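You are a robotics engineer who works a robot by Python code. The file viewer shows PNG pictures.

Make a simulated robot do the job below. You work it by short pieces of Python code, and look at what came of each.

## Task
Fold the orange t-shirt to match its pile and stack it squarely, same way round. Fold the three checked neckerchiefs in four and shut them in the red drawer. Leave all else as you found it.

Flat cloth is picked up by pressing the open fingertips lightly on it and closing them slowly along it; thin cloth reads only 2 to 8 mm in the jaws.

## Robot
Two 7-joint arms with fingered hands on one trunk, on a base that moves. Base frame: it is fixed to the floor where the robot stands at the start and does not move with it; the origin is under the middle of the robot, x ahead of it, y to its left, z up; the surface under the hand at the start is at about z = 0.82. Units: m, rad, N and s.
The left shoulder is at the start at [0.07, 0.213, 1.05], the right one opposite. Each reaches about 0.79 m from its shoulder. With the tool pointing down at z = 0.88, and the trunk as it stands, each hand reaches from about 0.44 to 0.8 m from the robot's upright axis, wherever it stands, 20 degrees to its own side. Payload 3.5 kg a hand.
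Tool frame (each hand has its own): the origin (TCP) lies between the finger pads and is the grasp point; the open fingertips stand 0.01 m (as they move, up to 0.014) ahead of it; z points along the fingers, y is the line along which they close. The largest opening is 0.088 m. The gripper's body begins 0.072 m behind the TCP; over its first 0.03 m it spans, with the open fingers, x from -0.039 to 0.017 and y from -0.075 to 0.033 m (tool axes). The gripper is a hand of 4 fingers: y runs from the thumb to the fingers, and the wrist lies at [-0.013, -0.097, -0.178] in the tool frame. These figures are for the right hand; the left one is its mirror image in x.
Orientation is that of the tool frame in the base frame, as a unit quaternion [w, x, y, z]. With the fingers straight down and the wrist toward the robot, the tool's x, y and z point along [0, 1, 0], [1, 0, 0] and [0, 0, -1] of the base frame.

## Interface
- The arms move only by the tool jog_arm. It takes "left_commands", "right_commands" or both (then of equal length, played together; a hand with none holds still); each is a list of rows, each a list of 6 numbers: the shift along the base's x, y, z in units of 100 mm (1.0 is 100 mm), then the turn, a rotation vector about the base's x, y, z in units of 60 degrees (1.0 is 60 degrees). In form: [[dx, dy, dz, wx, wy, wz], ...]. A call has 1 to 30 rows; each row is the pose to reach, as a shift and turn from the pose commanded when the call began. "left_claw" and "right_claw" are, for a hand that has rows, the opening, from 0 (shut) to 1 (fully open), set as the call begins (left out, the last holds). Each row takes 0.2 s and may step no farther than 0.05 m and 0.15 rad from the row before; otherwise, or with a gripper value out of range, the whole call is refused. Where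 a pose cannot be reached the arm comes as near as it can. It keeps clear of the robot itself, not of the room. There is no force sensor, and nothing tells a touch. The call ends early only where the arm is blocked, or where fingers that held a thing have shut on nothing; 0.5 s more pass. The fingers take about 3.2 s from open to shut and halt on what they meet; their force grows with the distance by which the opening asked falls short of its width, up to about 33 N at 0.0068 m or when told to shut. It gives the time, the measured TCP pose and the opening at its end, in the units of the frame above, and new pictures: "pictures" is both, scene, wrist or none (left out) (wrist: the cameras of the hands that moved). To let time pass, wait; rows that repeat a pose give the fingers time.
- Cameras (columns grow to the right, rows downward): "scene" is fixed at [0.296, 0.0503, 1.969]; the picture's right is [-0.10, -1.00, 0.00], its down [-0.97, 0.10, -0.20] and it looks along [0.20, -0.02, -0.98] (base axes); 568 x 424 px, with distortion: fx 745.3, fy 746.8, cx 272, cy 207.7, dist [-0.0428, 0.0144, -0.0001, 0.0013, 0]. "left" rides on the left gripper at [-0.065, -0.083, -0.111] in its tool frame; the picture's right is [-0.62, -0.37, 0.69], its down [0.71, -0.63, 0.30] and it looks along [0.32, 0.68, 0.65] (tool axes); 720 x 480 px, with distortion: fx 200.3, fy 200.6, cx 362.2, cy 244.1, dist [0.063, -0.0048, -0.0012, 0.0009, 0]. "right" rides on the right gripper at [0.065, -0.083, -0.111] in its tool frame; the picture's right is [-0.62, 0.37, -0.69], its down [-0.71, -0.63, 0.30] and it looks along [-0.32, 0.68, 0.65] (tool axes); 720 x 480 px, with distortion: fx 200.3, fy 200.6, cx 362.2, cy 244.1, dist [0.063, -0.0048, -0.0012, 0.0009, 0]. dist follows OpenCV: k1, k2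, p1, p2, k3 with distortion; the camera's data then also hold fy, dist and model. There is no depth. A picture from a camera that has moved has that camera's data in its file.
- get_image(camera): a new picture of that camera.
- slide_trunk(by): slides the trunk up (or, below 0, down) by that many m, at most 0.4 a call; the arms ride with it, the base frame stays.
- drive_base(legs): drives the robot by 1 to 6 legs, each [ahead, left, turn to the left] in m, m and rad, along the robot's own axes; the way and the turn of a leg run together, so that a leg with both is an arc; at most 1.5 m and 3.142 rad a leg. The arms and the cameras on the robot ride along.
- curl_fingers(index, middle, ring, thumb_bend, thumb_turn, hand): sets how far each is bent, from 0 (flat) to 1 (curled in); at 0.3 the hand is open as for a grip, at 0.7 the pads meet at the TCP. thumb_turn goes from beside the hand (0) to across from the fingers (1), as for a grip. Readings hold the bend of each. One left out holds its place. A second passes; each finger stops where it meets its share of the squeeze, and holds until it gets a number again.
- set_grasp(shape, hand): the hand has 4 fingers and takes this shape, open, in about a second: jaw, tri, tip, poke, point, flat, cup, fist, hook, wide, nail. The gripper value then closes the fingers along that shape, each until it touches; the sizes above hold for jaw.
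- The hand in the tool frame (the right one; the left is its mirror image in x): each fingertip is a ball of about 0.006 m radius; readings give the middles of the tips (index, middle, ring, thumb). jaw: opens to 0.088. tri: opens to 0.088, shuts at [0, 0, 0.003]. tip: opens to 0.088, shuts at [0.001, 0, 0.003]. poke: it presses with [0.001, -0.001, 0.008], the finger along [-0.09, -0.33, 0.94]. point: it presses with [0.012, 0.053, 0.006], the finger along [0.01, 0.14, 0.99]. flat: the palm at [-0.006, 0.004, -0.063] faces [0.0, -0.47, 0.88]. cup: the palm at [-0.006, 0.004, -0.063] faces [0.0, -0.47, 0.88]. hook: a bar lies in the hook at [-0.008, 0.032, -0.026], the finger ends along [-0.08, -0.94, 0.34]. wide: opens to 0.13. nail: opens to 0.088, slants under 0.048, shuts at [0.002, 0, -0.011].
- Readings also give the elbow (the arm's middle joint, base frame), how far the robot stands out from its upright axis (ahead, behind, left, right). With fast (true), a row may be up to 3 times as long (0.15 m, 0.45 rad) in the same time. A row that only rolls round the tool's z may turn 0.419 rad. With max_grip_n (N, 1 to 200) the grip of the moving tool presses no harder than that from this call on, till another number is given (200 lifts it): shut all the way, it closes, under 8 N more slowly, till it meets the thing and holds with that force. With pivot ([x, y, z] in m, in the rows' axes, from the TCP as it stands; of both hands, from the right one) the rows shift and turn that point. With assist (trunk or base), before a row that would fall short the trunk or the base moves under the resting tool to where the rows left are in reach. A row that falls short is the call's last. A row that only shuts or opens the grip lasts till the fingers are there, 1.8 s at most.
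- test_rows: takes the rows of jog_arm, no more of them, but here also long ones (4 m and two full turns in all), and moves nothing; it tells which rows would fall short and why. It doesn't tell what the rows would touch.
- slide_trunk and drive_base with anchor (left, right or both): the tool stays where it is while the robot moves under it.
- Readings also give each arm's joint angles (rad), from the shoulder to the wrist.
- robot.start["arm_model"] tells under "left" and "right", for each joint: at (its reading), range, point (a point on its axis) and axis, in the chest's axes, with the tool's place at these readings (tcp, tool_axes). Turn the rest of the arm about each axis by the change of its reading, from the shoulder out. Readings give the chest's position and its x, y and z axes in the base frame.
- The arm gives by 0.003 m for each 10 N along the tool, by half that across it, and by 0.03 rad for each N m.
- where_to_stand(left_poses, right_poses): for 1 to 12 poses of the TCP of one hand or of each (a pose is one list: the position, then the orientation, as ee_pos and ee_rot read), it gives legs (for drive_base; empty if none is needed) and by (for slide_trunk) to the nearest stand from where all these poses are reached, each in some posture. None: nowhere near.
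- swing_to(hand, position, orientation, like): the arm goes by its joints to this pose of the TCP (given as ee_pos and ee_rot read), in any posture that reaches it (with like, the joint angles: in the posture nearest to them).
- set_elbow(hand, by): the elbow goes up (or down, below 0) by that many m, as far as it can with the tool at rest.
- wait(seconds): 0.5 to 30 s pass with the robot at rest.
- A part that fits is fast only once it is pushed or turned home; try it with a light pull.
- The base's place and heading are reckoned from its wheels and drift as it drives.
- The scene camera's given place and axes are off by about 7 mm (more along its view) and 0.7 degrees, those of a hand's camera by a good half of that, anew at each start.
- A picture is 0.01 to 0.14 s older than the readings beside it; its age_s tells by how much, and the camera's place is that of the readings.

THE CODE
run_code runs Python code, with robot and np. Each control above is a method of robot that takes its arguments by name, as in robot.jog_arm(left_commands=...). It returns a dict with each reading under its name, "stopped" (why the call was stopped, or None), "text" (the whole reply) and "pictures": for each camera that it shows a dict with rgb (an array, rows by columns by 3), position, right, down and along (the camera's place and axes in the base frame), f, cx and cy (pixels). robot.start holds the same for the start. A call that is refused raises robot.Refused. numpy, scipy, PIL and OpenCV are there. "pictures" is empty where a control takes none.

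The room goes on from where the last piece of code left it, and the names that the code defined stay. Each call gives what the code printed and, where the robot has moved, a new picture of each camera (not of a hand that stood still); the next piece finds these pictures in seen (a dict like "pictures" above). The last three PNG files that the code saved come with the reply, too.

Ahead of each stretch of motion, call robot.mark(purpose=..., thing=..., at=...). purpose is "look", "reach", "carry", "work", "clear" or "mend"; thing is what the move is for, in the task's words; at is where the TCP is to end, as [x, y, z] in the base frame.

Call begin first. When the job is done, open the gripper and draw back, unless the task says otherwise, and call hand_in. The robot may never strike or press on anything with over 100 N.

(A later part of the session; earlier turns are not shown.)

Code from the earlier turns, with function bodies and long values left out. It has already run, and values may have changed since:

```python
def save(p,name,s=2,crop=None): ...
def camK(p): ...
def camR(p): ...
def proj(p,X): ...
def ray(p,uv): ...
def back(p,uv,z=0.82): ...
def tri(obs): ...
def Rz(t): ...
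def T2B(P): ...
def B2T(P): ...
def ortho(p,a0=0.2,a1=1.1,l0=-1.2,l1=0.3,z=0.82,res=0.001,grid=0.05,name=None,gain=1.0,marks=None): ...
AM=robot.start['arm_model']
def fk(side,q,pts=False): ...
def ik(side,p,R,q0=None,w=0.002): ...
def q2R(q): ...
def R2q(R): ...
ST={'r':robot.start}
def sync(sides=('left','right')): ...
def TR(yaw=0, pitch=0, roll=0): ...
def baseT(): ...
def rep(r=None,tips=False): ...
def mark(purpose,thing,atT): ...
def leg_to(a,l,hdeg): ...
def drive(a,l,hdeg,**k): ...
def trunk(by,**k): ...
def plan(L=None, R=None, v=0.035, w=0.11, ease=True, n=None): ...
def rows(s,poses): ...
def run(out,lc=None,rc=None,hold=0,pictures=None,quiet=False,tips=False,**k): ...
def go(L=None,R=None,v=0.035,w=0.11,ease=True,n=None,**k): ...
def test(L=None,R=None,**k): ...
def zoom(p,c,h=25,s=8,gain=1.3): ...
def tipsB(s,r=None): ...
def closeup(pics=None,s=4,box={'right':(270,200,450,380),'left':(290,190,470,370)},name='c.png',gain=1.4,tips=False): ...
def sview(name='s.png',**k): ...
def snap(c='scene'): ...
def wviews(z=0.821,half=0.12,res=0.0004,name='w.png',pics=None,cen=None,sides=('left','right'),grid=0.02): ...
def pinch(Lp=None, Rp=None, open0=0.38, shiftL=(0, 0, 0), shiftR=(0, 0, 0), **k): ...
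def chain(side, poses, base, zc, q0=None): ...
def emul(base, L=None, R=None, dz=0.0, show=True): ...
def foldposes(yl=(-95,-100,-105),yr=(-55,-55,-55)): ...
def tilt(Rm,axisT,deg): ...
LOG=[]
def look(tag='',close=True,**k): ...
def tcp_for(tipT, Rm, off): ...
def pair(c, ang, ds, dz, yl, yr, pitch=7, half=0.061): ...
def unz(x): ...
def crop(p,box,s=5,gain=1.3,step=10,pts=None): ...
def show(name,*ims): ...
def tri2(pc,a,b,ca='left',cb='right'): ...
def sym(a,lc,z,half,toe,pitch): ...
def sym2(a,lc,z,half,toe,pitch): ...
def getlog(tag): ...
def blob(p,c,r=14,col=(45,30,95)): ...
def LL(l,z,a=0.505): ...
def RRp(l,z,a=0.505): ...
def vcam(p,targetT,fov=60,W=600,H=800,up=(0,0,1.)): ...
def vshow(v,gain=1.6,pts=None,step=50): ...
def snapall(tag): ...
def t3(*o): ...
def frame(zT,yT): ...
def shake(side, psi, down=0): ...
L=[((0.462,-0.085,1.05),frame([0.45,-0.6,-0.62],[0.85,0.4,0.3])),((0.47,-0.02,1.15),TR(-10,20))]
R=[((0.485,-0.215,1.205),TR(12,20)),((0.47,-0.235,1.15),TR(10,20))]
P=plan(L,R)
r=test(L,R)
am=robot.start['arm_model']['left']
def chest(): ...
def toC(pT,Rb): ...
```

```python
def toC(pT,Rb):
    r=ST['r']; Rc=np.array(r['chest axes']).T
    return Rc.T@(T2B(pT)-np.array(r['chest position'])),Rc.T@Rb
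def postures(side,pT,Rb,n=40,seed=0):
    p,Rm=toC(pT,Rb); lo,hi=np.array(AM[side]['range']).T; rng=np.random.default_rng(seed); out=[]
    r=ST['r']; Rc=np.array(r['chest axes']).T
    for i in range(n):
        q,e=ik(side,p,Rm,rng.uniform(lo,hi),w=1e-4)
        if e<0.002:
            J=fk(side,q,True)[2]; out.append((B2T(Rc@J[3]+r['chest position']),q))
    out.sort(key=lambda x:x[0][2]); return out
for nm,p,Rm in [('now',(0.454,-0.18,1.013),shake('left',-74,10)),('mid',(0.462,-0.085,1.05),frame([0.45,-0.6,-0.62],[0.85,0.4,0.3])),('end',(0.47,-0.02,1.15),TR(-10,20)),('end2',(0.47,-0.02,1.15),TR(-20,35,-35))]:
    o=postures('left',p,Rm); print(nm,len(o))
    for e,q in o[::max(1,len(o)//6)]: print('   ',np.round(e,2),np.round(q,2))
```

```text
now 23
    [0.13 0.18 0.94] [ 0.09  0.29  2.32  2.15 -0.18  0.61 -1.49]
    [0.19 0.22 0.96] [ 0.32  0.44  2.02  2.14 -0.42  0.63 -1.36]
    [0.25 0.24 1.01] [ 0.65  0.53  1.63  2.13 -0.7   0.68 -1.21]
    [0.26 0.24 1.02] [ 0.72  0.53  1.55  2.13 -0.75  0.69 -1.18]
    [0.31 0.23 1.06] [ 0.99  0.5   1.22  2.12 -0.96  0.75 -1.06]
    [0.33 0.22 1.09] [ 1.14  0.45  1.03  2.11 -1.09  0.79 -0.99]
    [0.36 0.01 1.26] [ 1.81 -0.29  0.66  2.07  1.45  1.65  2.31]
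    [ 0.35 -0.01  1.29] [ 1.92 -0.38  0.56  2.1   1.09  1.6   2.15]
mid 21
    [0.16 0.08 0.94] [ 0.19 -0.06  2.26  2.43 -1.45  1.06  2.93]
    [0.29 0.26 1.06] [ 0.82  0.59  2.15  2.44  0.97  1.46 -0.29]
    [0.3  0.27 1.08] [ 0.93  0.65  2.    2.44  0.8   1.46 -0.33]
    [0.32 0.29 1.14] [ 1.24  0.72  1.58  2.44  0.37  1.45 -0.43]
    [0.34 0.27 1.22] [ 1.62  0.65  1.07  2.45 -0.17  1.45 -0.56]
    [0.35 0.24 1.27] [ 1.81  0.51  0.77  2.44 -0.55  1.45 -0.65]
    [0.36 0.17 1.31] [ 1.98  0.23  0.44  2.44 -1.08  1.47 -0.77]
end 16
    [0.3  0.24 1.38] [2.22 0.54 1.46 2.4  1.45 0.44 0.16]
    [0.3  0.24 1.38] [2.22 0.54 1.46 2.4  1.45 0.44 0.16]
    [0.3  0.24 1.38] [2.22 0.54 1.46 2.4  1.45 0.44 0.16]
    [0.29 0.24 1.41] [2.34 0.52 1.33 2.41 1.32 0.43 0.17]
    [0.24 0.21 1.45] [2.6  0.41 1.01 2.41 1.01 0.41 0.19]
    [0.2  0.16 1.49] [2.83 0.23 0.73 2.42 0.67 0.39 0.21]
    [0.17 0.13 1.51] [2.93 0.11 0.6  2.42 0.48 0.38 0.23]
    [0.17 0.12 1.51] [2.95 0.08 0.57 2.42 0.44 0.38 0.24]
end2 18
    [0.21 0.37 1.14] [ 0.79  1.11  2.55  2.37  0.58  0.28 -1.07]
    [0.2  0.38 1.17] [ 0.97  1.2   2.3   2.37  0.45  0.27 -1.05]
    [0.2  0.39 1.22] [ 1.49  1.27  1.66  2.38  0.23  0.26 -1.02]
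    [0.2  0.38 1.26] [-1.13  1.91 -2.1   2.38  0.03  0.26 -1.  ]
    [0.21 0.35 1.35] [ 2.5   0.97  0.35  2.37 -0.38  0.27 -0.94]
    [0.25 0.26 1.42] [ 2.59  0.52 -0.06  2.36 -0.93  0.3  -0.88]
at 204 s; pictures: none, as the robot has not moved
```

```python
def jrot(side,pT,Rb,fr,q0=None,qe=None):
    # orientations (base frame) at fractions fr of a joint-space blend from now to the pose
    q0=np.array(ST['r'][side+'_joint angles']) if q0 is None else q0
    lo,hi=np.array(AM[side]['range']).T
    if qe is None:
        o=postures(side,pT,Rb,n=30)
        sc=[np.linalg.norm(q-q0)+4*max(0,0.35-np.minimum(q-lo,hi-q).min()) for e,q in o]; qe=o[int(np.argmin(sc))][1]
    Rc=np.array(ST['r']['chest axes']).T
    print(side,'qe',np.round(qe,2))
    return [Rc@fk(side,q0+(qe-q0)*f)[1] for f in fr]
Re=TR(-15,35,-25)
Rm=jrot('left',(0.47,-0.02,1.15),Re,[0.33,0.66])
L=[((0.46,-0.115,1.035),Rm[0]),((0.465,-0.06,1.085),Rm[1]),((0.47,-0.02,1.15),Re)]
R=[((0.49,-0.20,1.225),TR(15,23,4)),((0.48,-0.222,1.195),TR(15,27,9)),((0.47,-0.235,1.15),TR(15,30,15))]
P=plan(L,R)
print(np.round([np.linalg.norm(a[0]-b[0]) for a,b in zip(P['left'],P['right'])],3))
r=test(L,R)
```

```text
left qe [ 1.64  1.19  1.63  2.49  0.46  0.62 -0.86]
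[0.231 0.226 0.22  0.214 0.21  0.204 0.199 0.197 0.197 0.2   0.206 0.212 0.215]
13 rows: every row is in reach
left fingertips at the last pose, as now bent (base frame): [[0.444, 0.171, 1.151], [0.442, 0.18, 1.146], [0.439, 0.194, 1.141], [0.437, 0.172, 1.147]]
right fingertips at the last pose, as now bent (base frame): [[0.525, -0.016, 1.152], [0.534, -0.026, 1.149], [0.541, -0.038, 1.145], [0.52, -0.025, 1.147]]
at 204 s; pictures: scene
```

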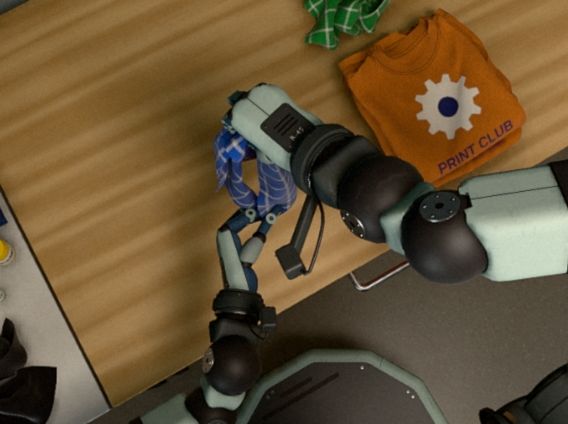

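```python
L=[((0.475,-0.115,1.035),Rm[0]),((0.497,-0.06,1.085),Rm[1]),((0.52,-0.02,1.15),Re)]
R=[((0.507,-0.20,1.225),TR(15,23,4)),((0.513,-0.225,1.195),TR(15,27,9)),((0.52,-0.235,1.15),TR(15,30,15))]
P=plan(L,R,v=0.025,w=0.09)
r=test(L,R)
if 'every row' in r['text']:
    mark('work','blue neckerchief',(0.52,-0.02,1.15))
    run(P,hold=1,pictures='both',tips=True)
    pc=ST['r']['pictures']; LOG.append(('blue spread',pc,ST['r']))
    VL2=vcam(pc['left'],(0.52,-0.13,1.03),fov=80,W=700,H=700); VR2=vcam(pc['right'],(0.52,-0.13,1.03),fov=80,W=700,H=700)
    show('cur.png',vshow(VL2),vshow(VR2))
```

```text
13 rows: every row is in reach
left fingertips at the last pose, as now bent (base frame): [[0.49, 0.192, 1.151], [0.487, 0.201, 1.146], [0.485, 0.214, 1.141], [0.483, 0.192, 1.147]]
right fingertips at the last pose, as now bent (base frame): [[0.57, 0.005, 1.152], [0.579, -0.006, 1.149], [0.586, -0.018, 1.145], [0.565, -0.005, 1.147]]
t=207.3 stopped=None base [ 0.0124 -0.101  -0.1542] chest z 1.2239
  left [ 0.5197 -0.0181  1.1507] err [-0.0003  0.0019  0.0007] rerr [ 0.002 -0.002  0.002] w 0.0 q [1.614, 1.119, 1.627, 2.316, 0.396, 0.536, -0.963]
     bend [0.66, 0.72, 0.72, 0.32, 1.0] tipsT [[0.5263, -0.0225, 1.1512], [0.5255, -0.012, 1.1473], [0.5301, -0.0, 1.1412], [0.5187, -0.021, 1.1478]]
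  right [ 0.5187 -0.2331  1.1499] err [-0.0013  0.0019 -0.0001] rerr [-0.004  0.004  0.001] w 0.0029 q [2.36, 1.103, 0.904, 2.337, 0.424, 0.463, -0.773]
     bend [0.7, 0.71, 0.71, 0.69, 1.0] tipsT [[0.5227, -0.2255, 1.1514], [0.5271, -0.2386, 1.1486], [0.5286, -0.2533, 1.1447], [0.5149, -0.2327, 1.1464]]
at 208 s; pictures: scene, right, left, cur.png
```

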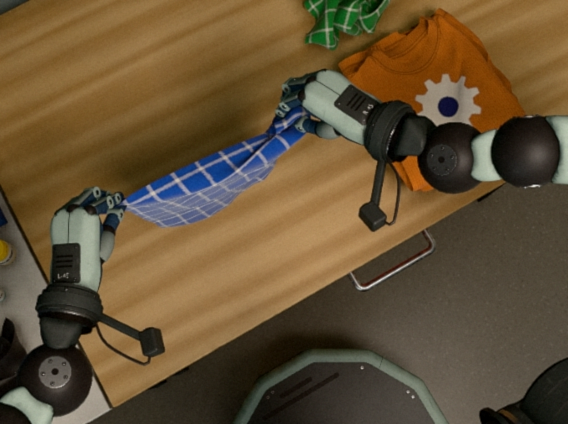

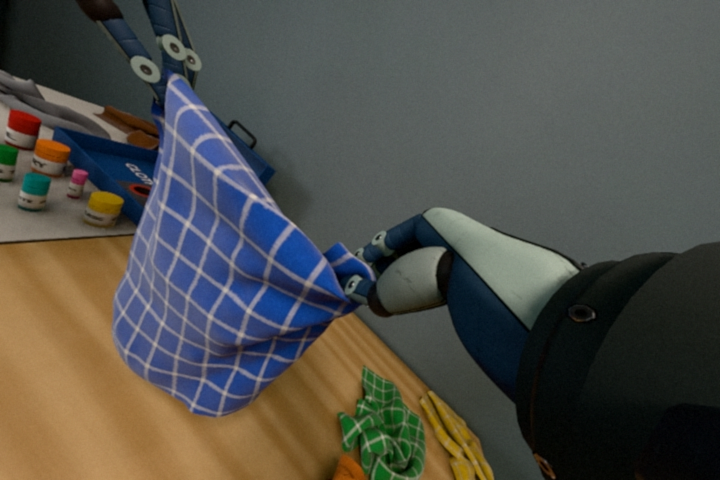

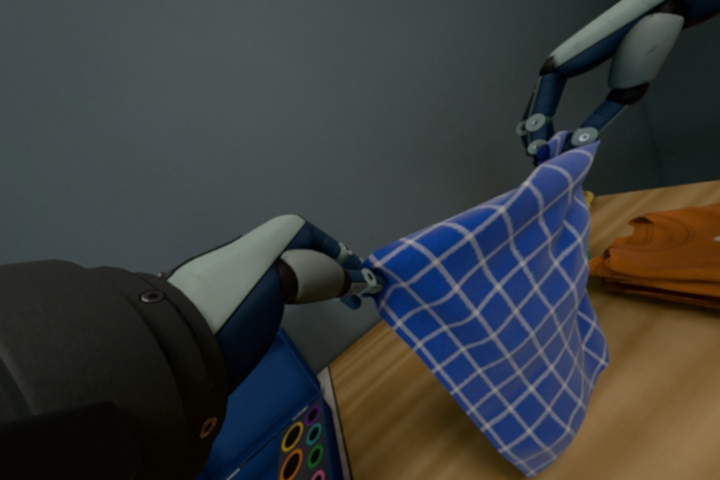

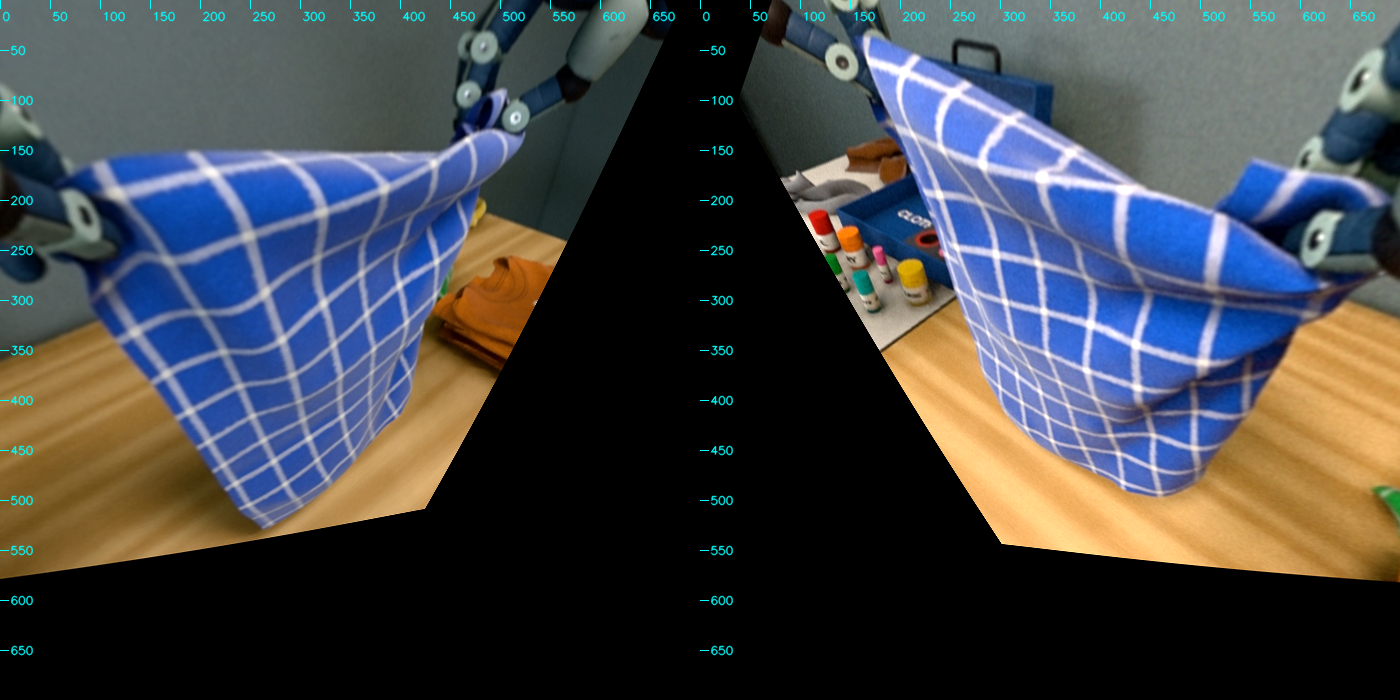

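```python
Re=shake('right',62,10); pe=(0.465,-0.20,1.025)
Rm=jrot('right',pe,Re,[0.33,0.66])
R=[((0.505,-0.27,1.125),Rm[0]),((0.48,-0.255,1.065),Rm[1]),(pe,Re)]
Rl=TR(-15,30,-15)
L=[((0.52,-0.03,1.18),None),((0.52,-0.05,1.22),None),((0.52,-0.07,1.25),Rl)]
r=test(L,R)
if 'every row' in r['text']:
    mark('mend','blue neckerchief (regrip its bunched corner)',pe)
    go(None,[((0.52,-0.232,1.152),None)],n=3,rc=0.45,quiet=True)
    go(L,R,v=0.025,w=0.09,rc=0.33,hold=3,pictures='both',tips=True)
    pc=ST['r']['pictures']; LOG.append(('blue hang5',pc,ST['r']))
    VL2=vcam(pc['left'],(0.52,-0.08,1.05),fov=50,W=700,H=700); VR2=vcam(pc['right'],(0.52,-0.08,1.07),fov=90,W=700,H=700)
    show('cur.png',vshow(VL2),vshow(VR2))
```

```text
right qe [ 1.32  0.95  0.73  2.34 -1.23  0.58 -0.97]
15 rows: every row is in reach
left fingertips at the last pose, as now bent (base frame): [[0.511, 0.146, 1.25], [0.505, 0.156, 1.247], [0.503, 0.169, 1.244], [0.503, 0.145, 1.247]]
right fingertips at the last pose, as now bent (base frame): [[0.511, 0.01, 1.029], [0.51, 0.006, 1.016], [0.505, 0.003, 1.002], [0.5, 0.008, 1.026]]
t=214.2 stopped=None base [ 0.0124 -0.101  -0.1542] chest z 1.2228
  left [ 0.5195 -0.0686  1.2507] err [-0.0005  0.0014  0.0007] rerr [ 0.    -0.001 -0.003] w 0.0 q [2.093, 0.712, 1.7, 2.159, 1.093, 0.433, -0.342]
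     bend [0.66, 0.72, 0.72, 0.32, 1.0] tipsT [[0.5264, -0.0725, 1.2502], [0.5241, -0.0613, 1.2472], [0.5278, -0.0483, 1.2439], [0.5186, -0.0711, 1.2474]]
  right [ 0.4643 -0.1988  1.0248] err [-0.0007  0.0012 -0.0002] rerr [-0.006 -0.001  0.002] w 0.0304 q [1.293, 0.958, 0.756, 2.361, -1.225, 0.576, -0.997]
     bend [0.57, 0.57, 0.57, 0.56, 1.0] tipsT [[0.4846, -0.2051, 1.0289], [0.4831, -0.2079, 1.0156], [0.4815, -0.2119, 1.0026], [0.4462, -0.1872, 1.0242]]
at 215 s; pictures: scene, right, left, cur.png
```

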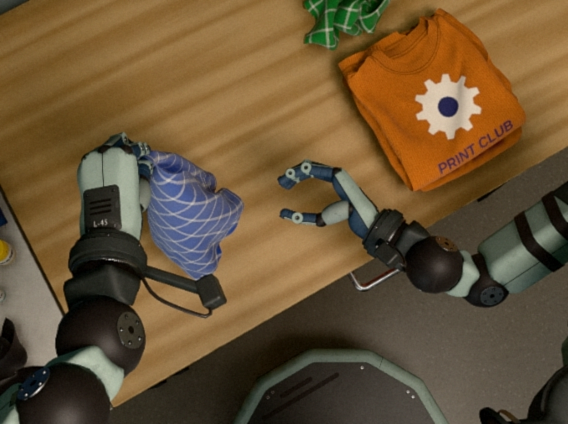

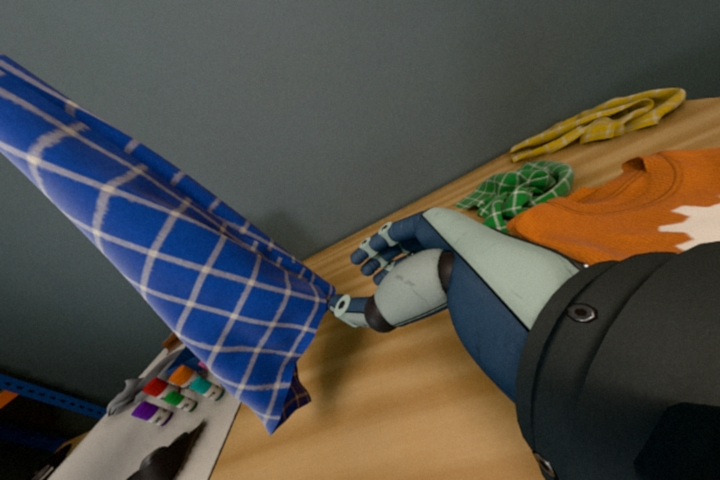

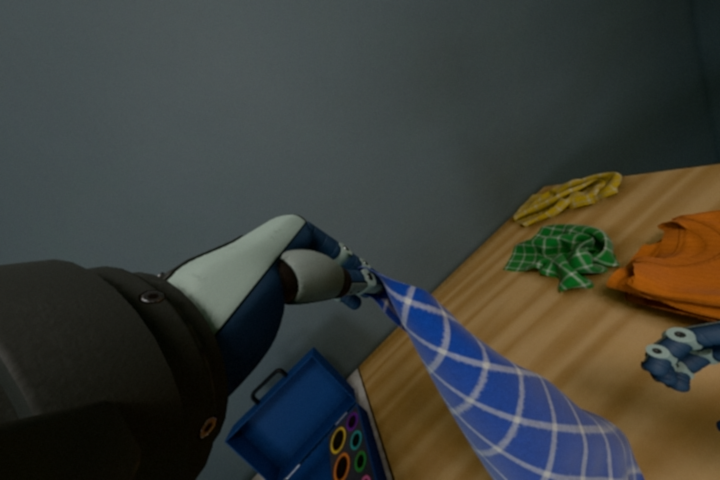

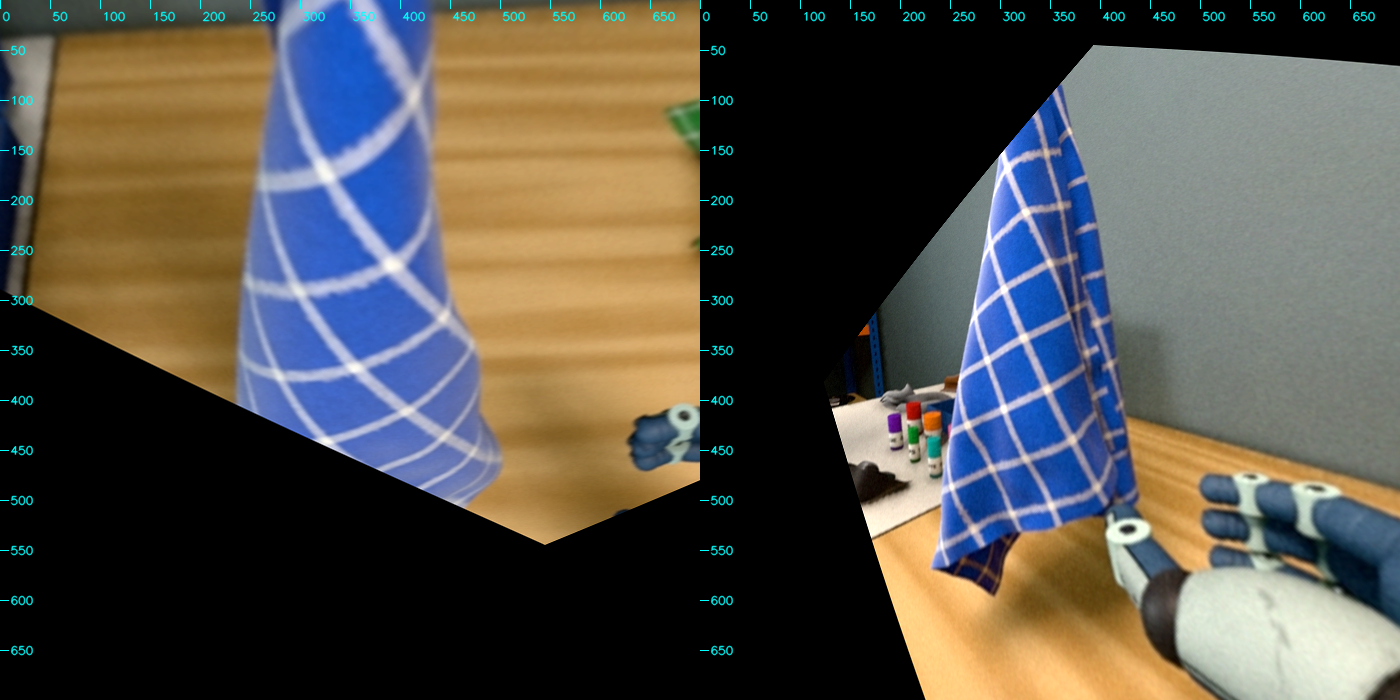

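```python
VR2=vcam(pc['right'],(0.51,-0.10,1.02),fov=45,W=700,H=700); VS2=vcam(pc['scene'],(0.50,-0.11,1.03),fov=14,W=700,H=700,up=(1,0,0))
show('cur.png',vshow(VR2),vshow(VS2))
print(B2T(pc['right']['position']))
```

```text
[ 0.3438 -0.2468  1.1096]
at 215 s; pictures: cur.png
```

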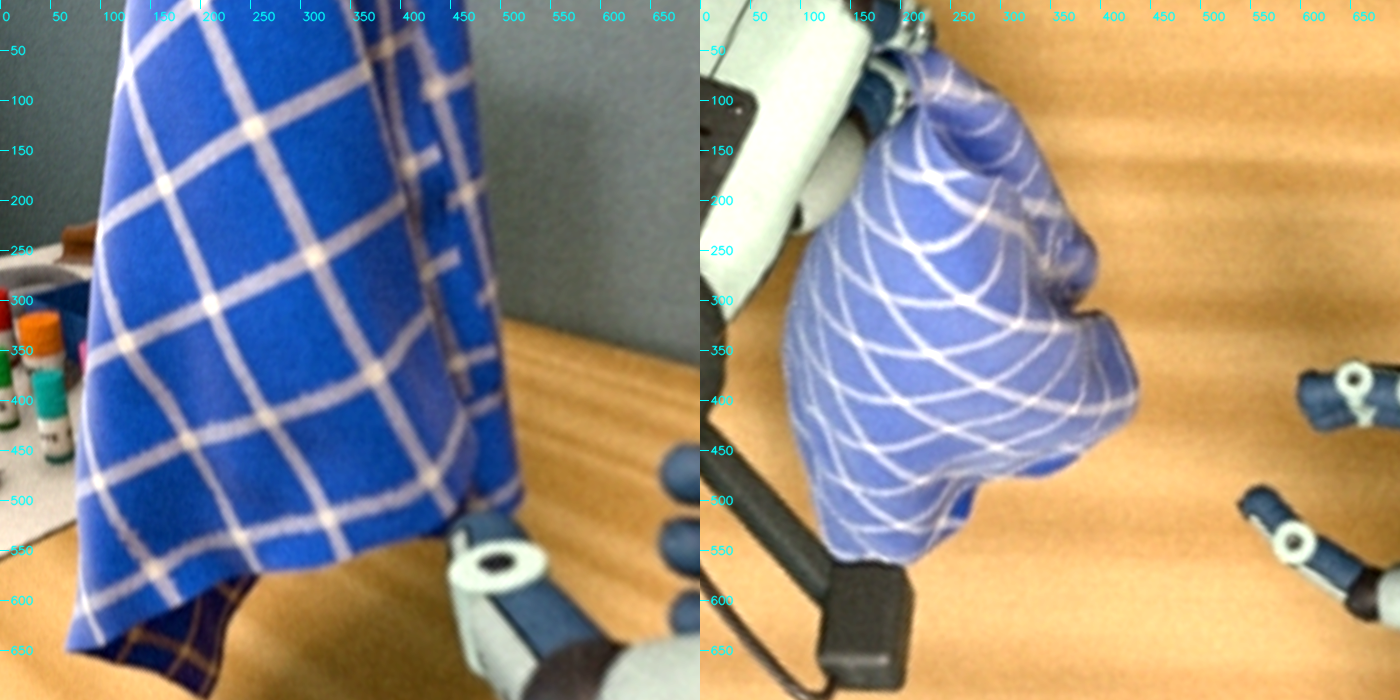

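```python
L=[((0.53,-0.075,1.25),TR(-105,20,-5))]
r=test(L,None)
if 'every row' in r['text']:
    mark('work','blue neckerchief',(0.53,-0.075,1.25))
    go(L,None,w=0.11,hold=3,tips=True)
    pc=snapall('blue hang6')
    VR2=vcam(pc['right'],(0.52,-0.07,1.04),fov=55,W=700,H=700); VS2=vcam(pc['scene'],(0.51,-0.09,1.03),fov=14,W=700,H=700,up=(1,0,0))
    show('cur.png',vshow(VR2),vshow(VS2))
```

```text
17 rows: every row is in reach
left fingertips at the last pose, as now bent (base frame): [[0.514, 0.14, 1.249], [0.523, 0.147, 1.248], [0.537, 0.15, 1.247], [0.512, 0.147, 1.247]]
t=221.0 stopped=None base [ 0.0124 -0.101  -0.1542] chest z 1.2216
  left [ 0.5302 -0.0737  1.2505] err [0.0002 0.0013 0.0005] rerr [0.004 0.002 0.001] w 0.0 q [2.121, 0.326, 1.236, 0.977, 0.737, -1.408, -1.923]
     bend [0.65, 0.72, 0.72, 0.32, 1.0] tipsT [[0.526, -0.0804, 1.2487], [0.5384, -0.0772, 1.248], [0.5521, -0.0796, 1.2469], [0.5284, -0.0724, 1.2469]]
  right [ 0.4639 -0.1986  1.0253] err [-0.0011  0.0014  0.0003] rerr [-0.006 -0.001  0.002] w 0.0304 q [1.295, 0.96, 0.757, 2.37, -1.227, 0.579, -1.004]
     bend [0.57, 0.57, 0.57, 0.56, 1.0] tipsT [[0.4842, -0.2049, 1.0294], [0.4827, -0.2078, 1.0161], [0.4811, -0.2118, 1.0031], [0.4458, -0.187, 1.0247]]
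at 223 s; pictures: scene, left, cur.png
```

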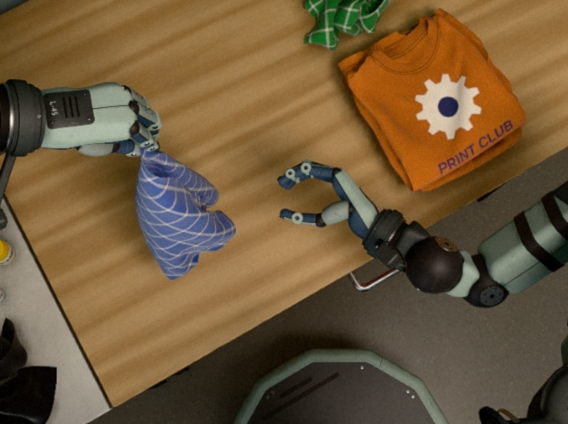

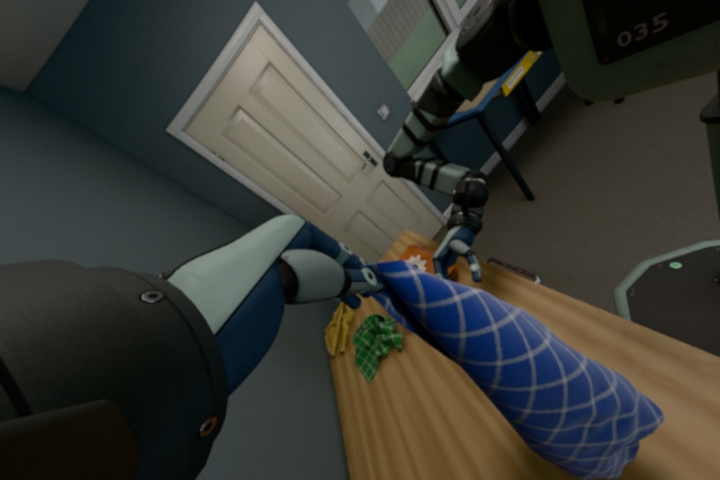

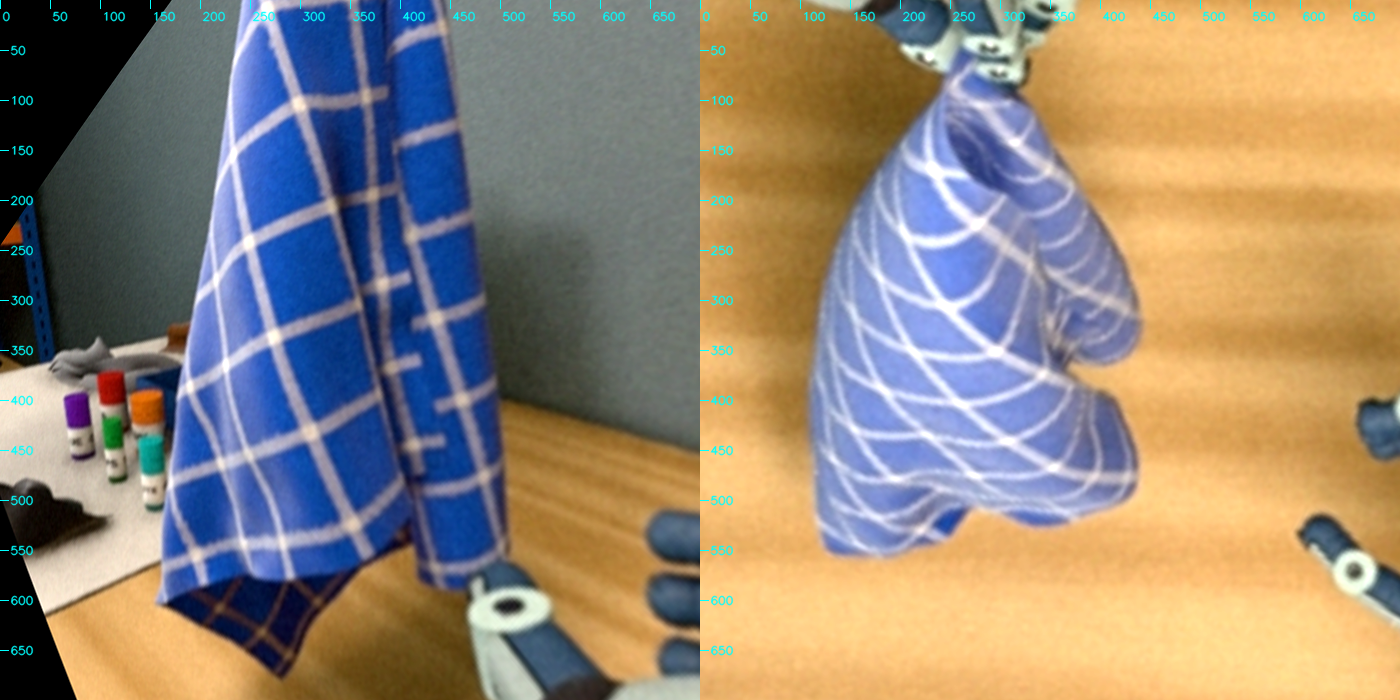

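```python
ps=[snap('right') for _ in range(4)]; pr=dict(ps[0]); pr['rgb']=np.mean([p['rgb'].astype(np.float32) for p in ps],0)
ps=[snap('scene') for _ in range(4)]; psn=dict(ps[0]); psn['rgb']=np.mean([p['rgb'].astype(np.float32) for p in ps],0)
VR3=vcam(pr,(0.51,-0.10,1.02),fov=26,W=700,H=700); VS3=vcam(psn,(0.50,-0.11,1.02),fov=7,W=700,H=700,up=(1,0,0))
def gam(v,g=0.6,gain=1.3):
    v=dict(v); v['rgb']=255*np.clip(v['rgb']/255.*gain,0,1)**g; return v
show('cur.png',vshow(gam(VR3),1),vshow(gam(VS3,0.9),1))
```

```text
at 227 s; pictures: cur.png
```

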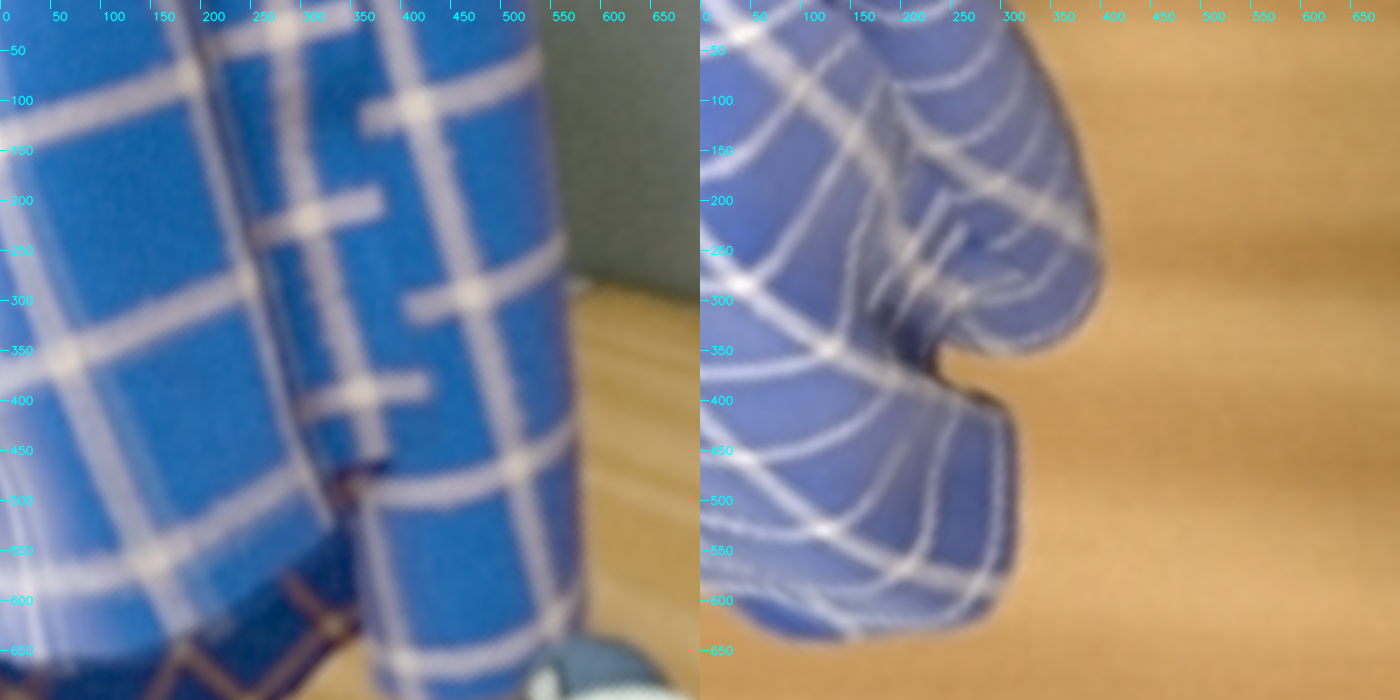

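```python
for z in (0.90,0.91,0.92): print(z,B2T(back(VR2,(283,675),z)))
VL3=vcam(pc['left'],(0.52,-0.07,1.0),fov=50,W=700,H=700)
show('cur.png',vshow(VL3),vshow(VR2))
print(B2T(pc['left']['position']))
```

```text
0.9 [[ 0.4914 -0.0584  0.9   ]]
0.91 [[ 0.4843 -0.0674  0.91  ]]
0.92 [[ 0.4773 -0.0763  0.92  ]]
[0.5075 0.0544 1.3311]
at 227 s; pictures: cur.png
```

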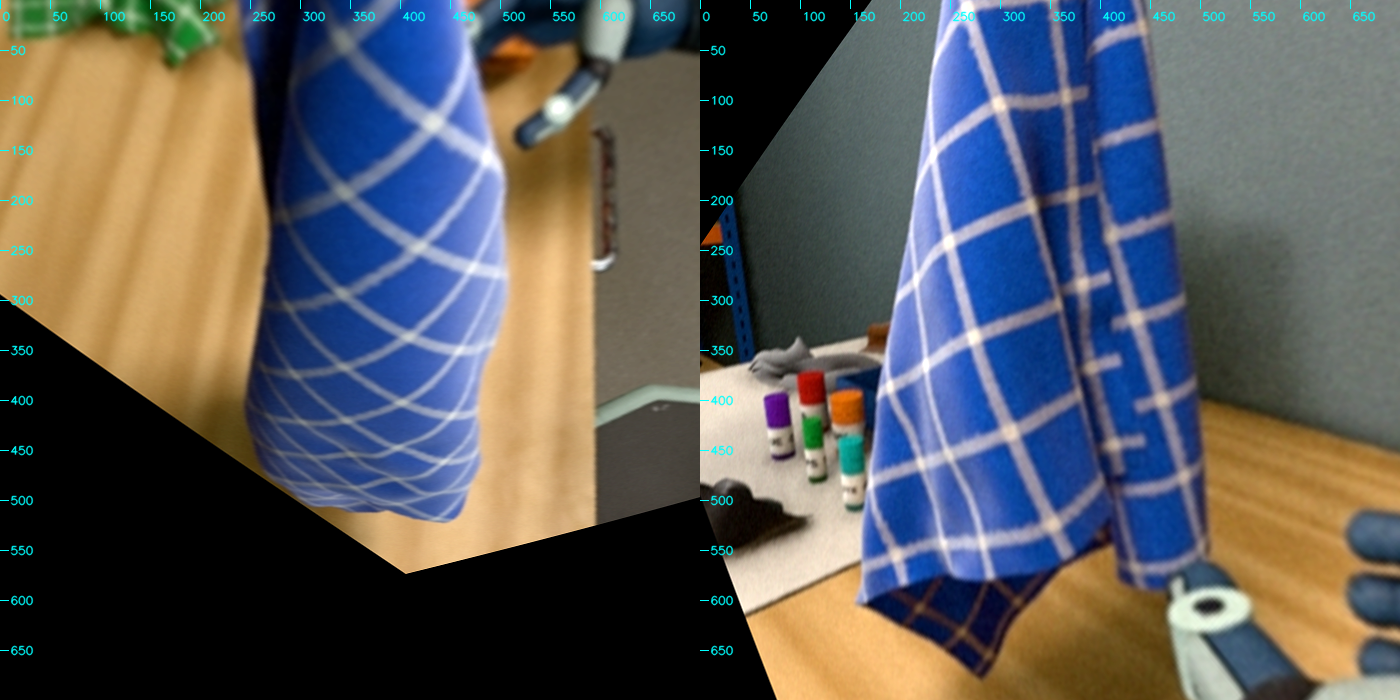

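```python
L=[((0.56,-0.10,1.20),TR(-92,18,-5)),((0.575,-0.075,1.155),TR(-85,16,-5)),((0.58,0.0,1.085),TR(-80,15,-5)),((0.58,0.07,1.02),TR(-78,15,-5))]
r=test(L,None)
if 'every row' in r['text']:
    mark('work','blue neckerchief',(0.58,0.07,1.02))
    go(L,None,v=0.018,hold=2,tips=False)
    pc=snapall('blue tail')
    VR2=vcam(pc['right'],(0.55,0.0,0.90),fov=55,W=700,H=700)
    show('cur.png',vshow(VR2))
    sview(p=pc['scene'])
```

```text
12 rows: every row is in reach
left fingertips at the last pose, as now bent (base frame): [[0.505, 0.293, 1.018], [0.509, 0.304, 1.018], [0.52, 0.313, 1.017], [0.499, 0.299, 1.017]]
t=232.1 stopped=None base [ 0.0124 -0.101  -0.1542] chest z 1.2211
  left [0.5798 0.072  1.0206] err [-0.0002  0.002   0.0006] rerr [ 0.003 -0.     0.002] w 0.0 q [1.738, 0.766, 1.243, 1.258, 0.66, -0.841, -2.028]
  right [ 0.4637 -0.1983  1.0252] err [-0.0013  0.0017  0.0002] rerr [-0.006 -0.001  0.002] w 0.0304 q [1.297, 0.962, 0.757, 2.37, -1.225, 0.581, -1.004]
at 232 s; pictures: scene, left, cur.png, s.png
```

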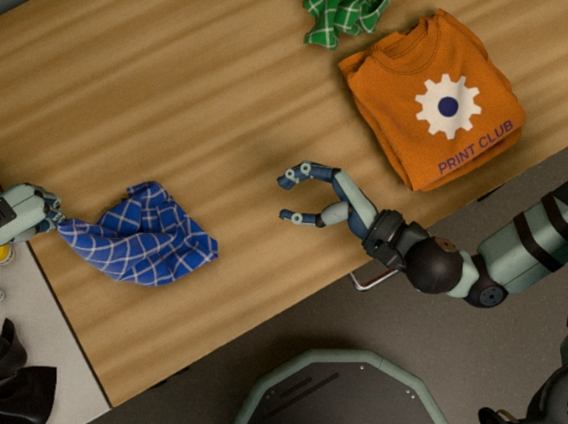

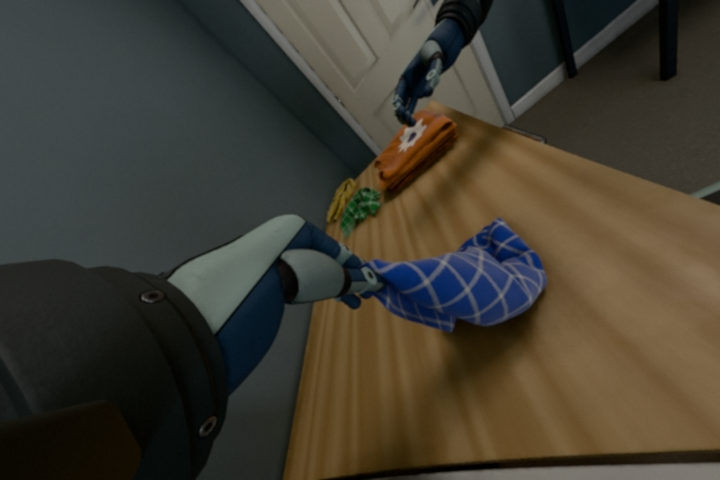

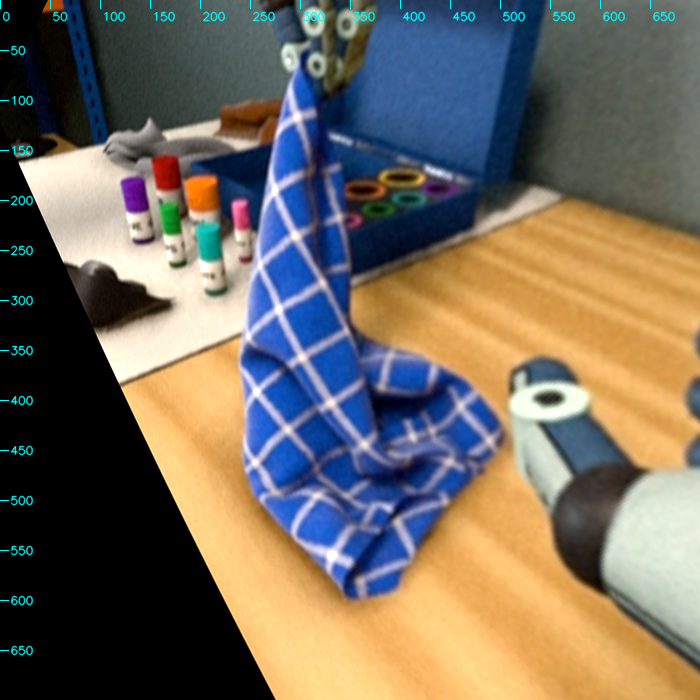

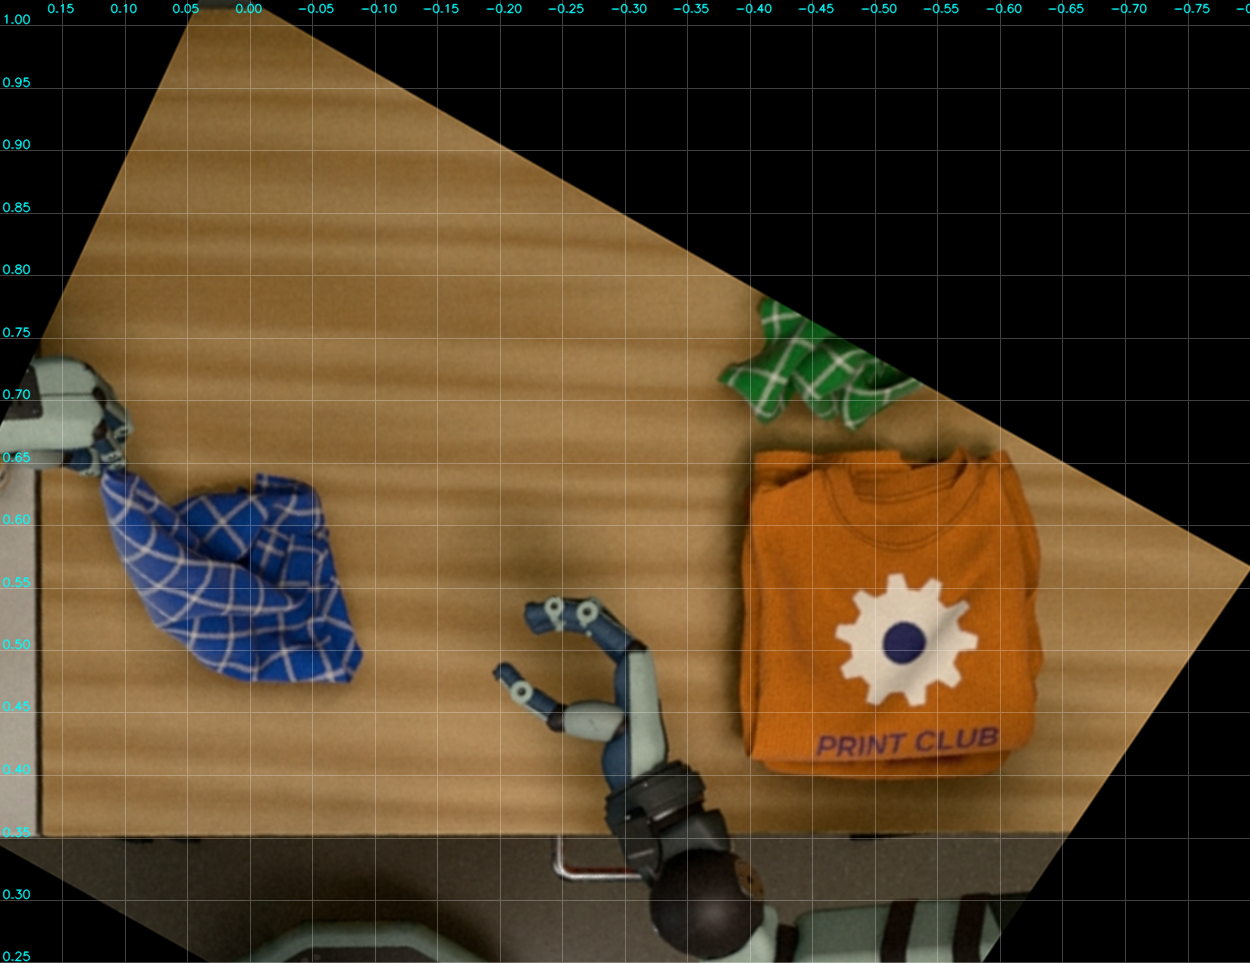

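```python
def avg(cam,n=3):
    ps=[snap(cam) for _ in range(n)]; p=dict(ps[0]); p['rgb']=np.mean([q['rgb'].astype(np.float32) for q in ps],0); return p
pr,pl,psn=avg('right'),avg('left'),avg('scene')
VR3=vcam(pr,(0.56,-0.02,0.85),fov=30,W=700,H=700); VL3=vcam(pl,(0.56,-0.01,0.86),fov=42,W=700,H=700); VS3=vcam(psn,(0.56,0.0,0.85),fov=11,W=900,H=900,up=(1,0,0))
show('cur.png',vshow(gam(VR3),1),vshow(gam(VL3),1)); show('cur2.png',vshow(gam(VS3,0.8),1))
```

```text
at 232 s; pictures: cur.png, cur2.png
```

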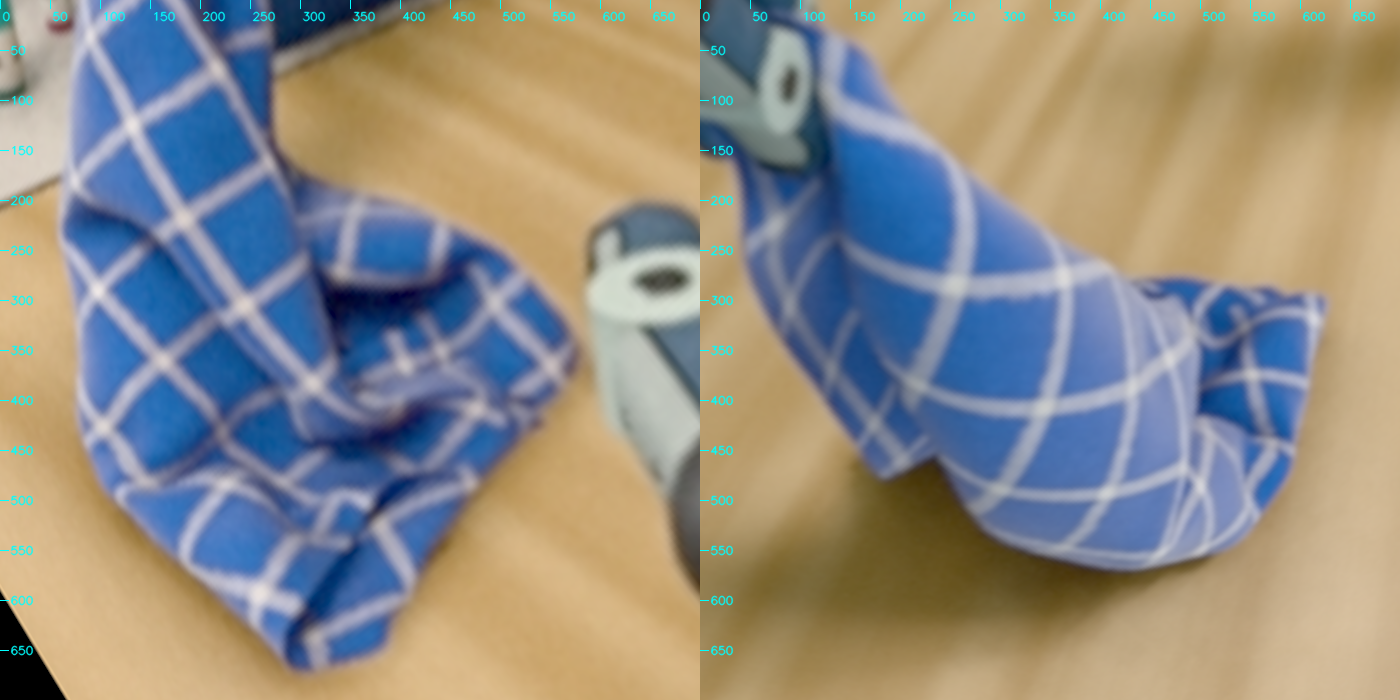

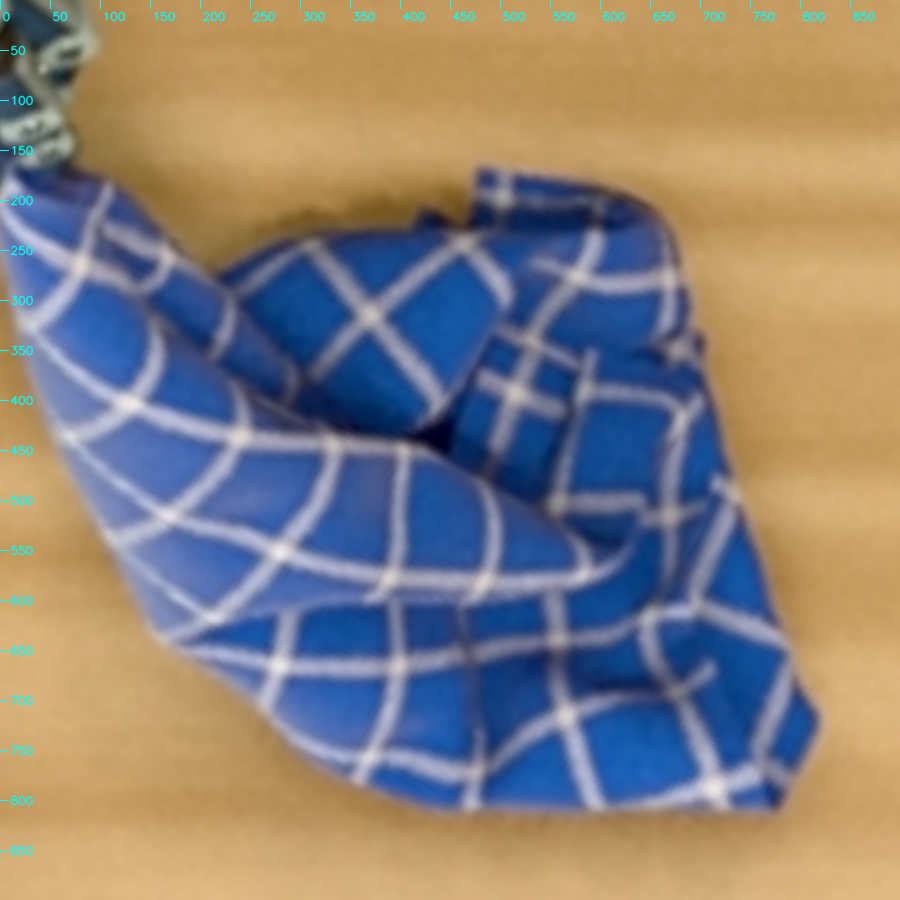

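```python
for nm,o in [('a',((VL3,(185,478)),(VS3,(478,172)))),('b',((VL3,(185,478)),(VS3,(420,212)))),('c',((VL3,(185,478)),(VS3,(230,275)))),('d',((VL3,(625,297)),(VS3,(778,810)),(VR3,(290,665)))),
             ('e',((VR3,(403,367)),(VS3,(517,395)))),('f',((VR3,(497,300)),(VS3,(578,277)))),('g',((VR3,(555,375)),(VS3,(668,282)))),('h',((VR3,(338,277)),(VS3,(370,317)))),('i',((VR3,(478,410)),(VS3,(585,388)))),('j',((VR3,(540,425)),(VS3,(700,335))))]:
    print(nm,end=' '); t3(*o)
print(B2T(back(VS3,[(478,172),(430,215),(700,335)],0.822)))
X=B2T(back(VS3,[(478,172),(430,215),(700,335)],0.822))
show('cur.png',vshow(gam(VR3),1,pts=X),vshow(gam(VL3),1,pts=X))
```

```text
a [ 0.6508 -0.0022  0.7409] [0.0132 0.0132] dist to hands [0.298 0.393]
b [0.6353 0.012  0.7711] [0.0089 0.0089] dist to hands [0.263 0.372]
c [0.5983 0.0531 0.8603] [0.0045 0.0045] dist to hands [0.163 0.329]
d [ 0.4722 -0.0836  0.8356] [0.0022 0.0043 0.0042] dist to hands [0.265 0.222]
e [ 0.5821 -0.0175  0.8276] [0.0034 0.0034] dist to hands [0.213 0.293]
f [ 0.606  -0.0347  0.8527] [0.004 0.004] dist to hands [0.201 0.277]
g [ 0.6102 -0.0572  0.8323] [0.0046 0.0046] dist to hands [0.23 0.28]
h [0.5964 0.0218 0.8376] [0.0015 0.0015] dist to hands [0.19  0.318]
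i [ 0.5903 -0.0378  0.8159] [0.0084 0.0084] dist to hands [0.233 0.293]
j [ 0.5979 -0.064   0.8227] [0.0033 0.0033] dist to hands [0.241 0.278]
[[ 0.6399 -0.0054  0.822 ]
 [ 0.6287  0.007   0.822 ]
 [ 0.5957 -0.0617  0.822 ]]
at 232 s; pictures: cur.png
```

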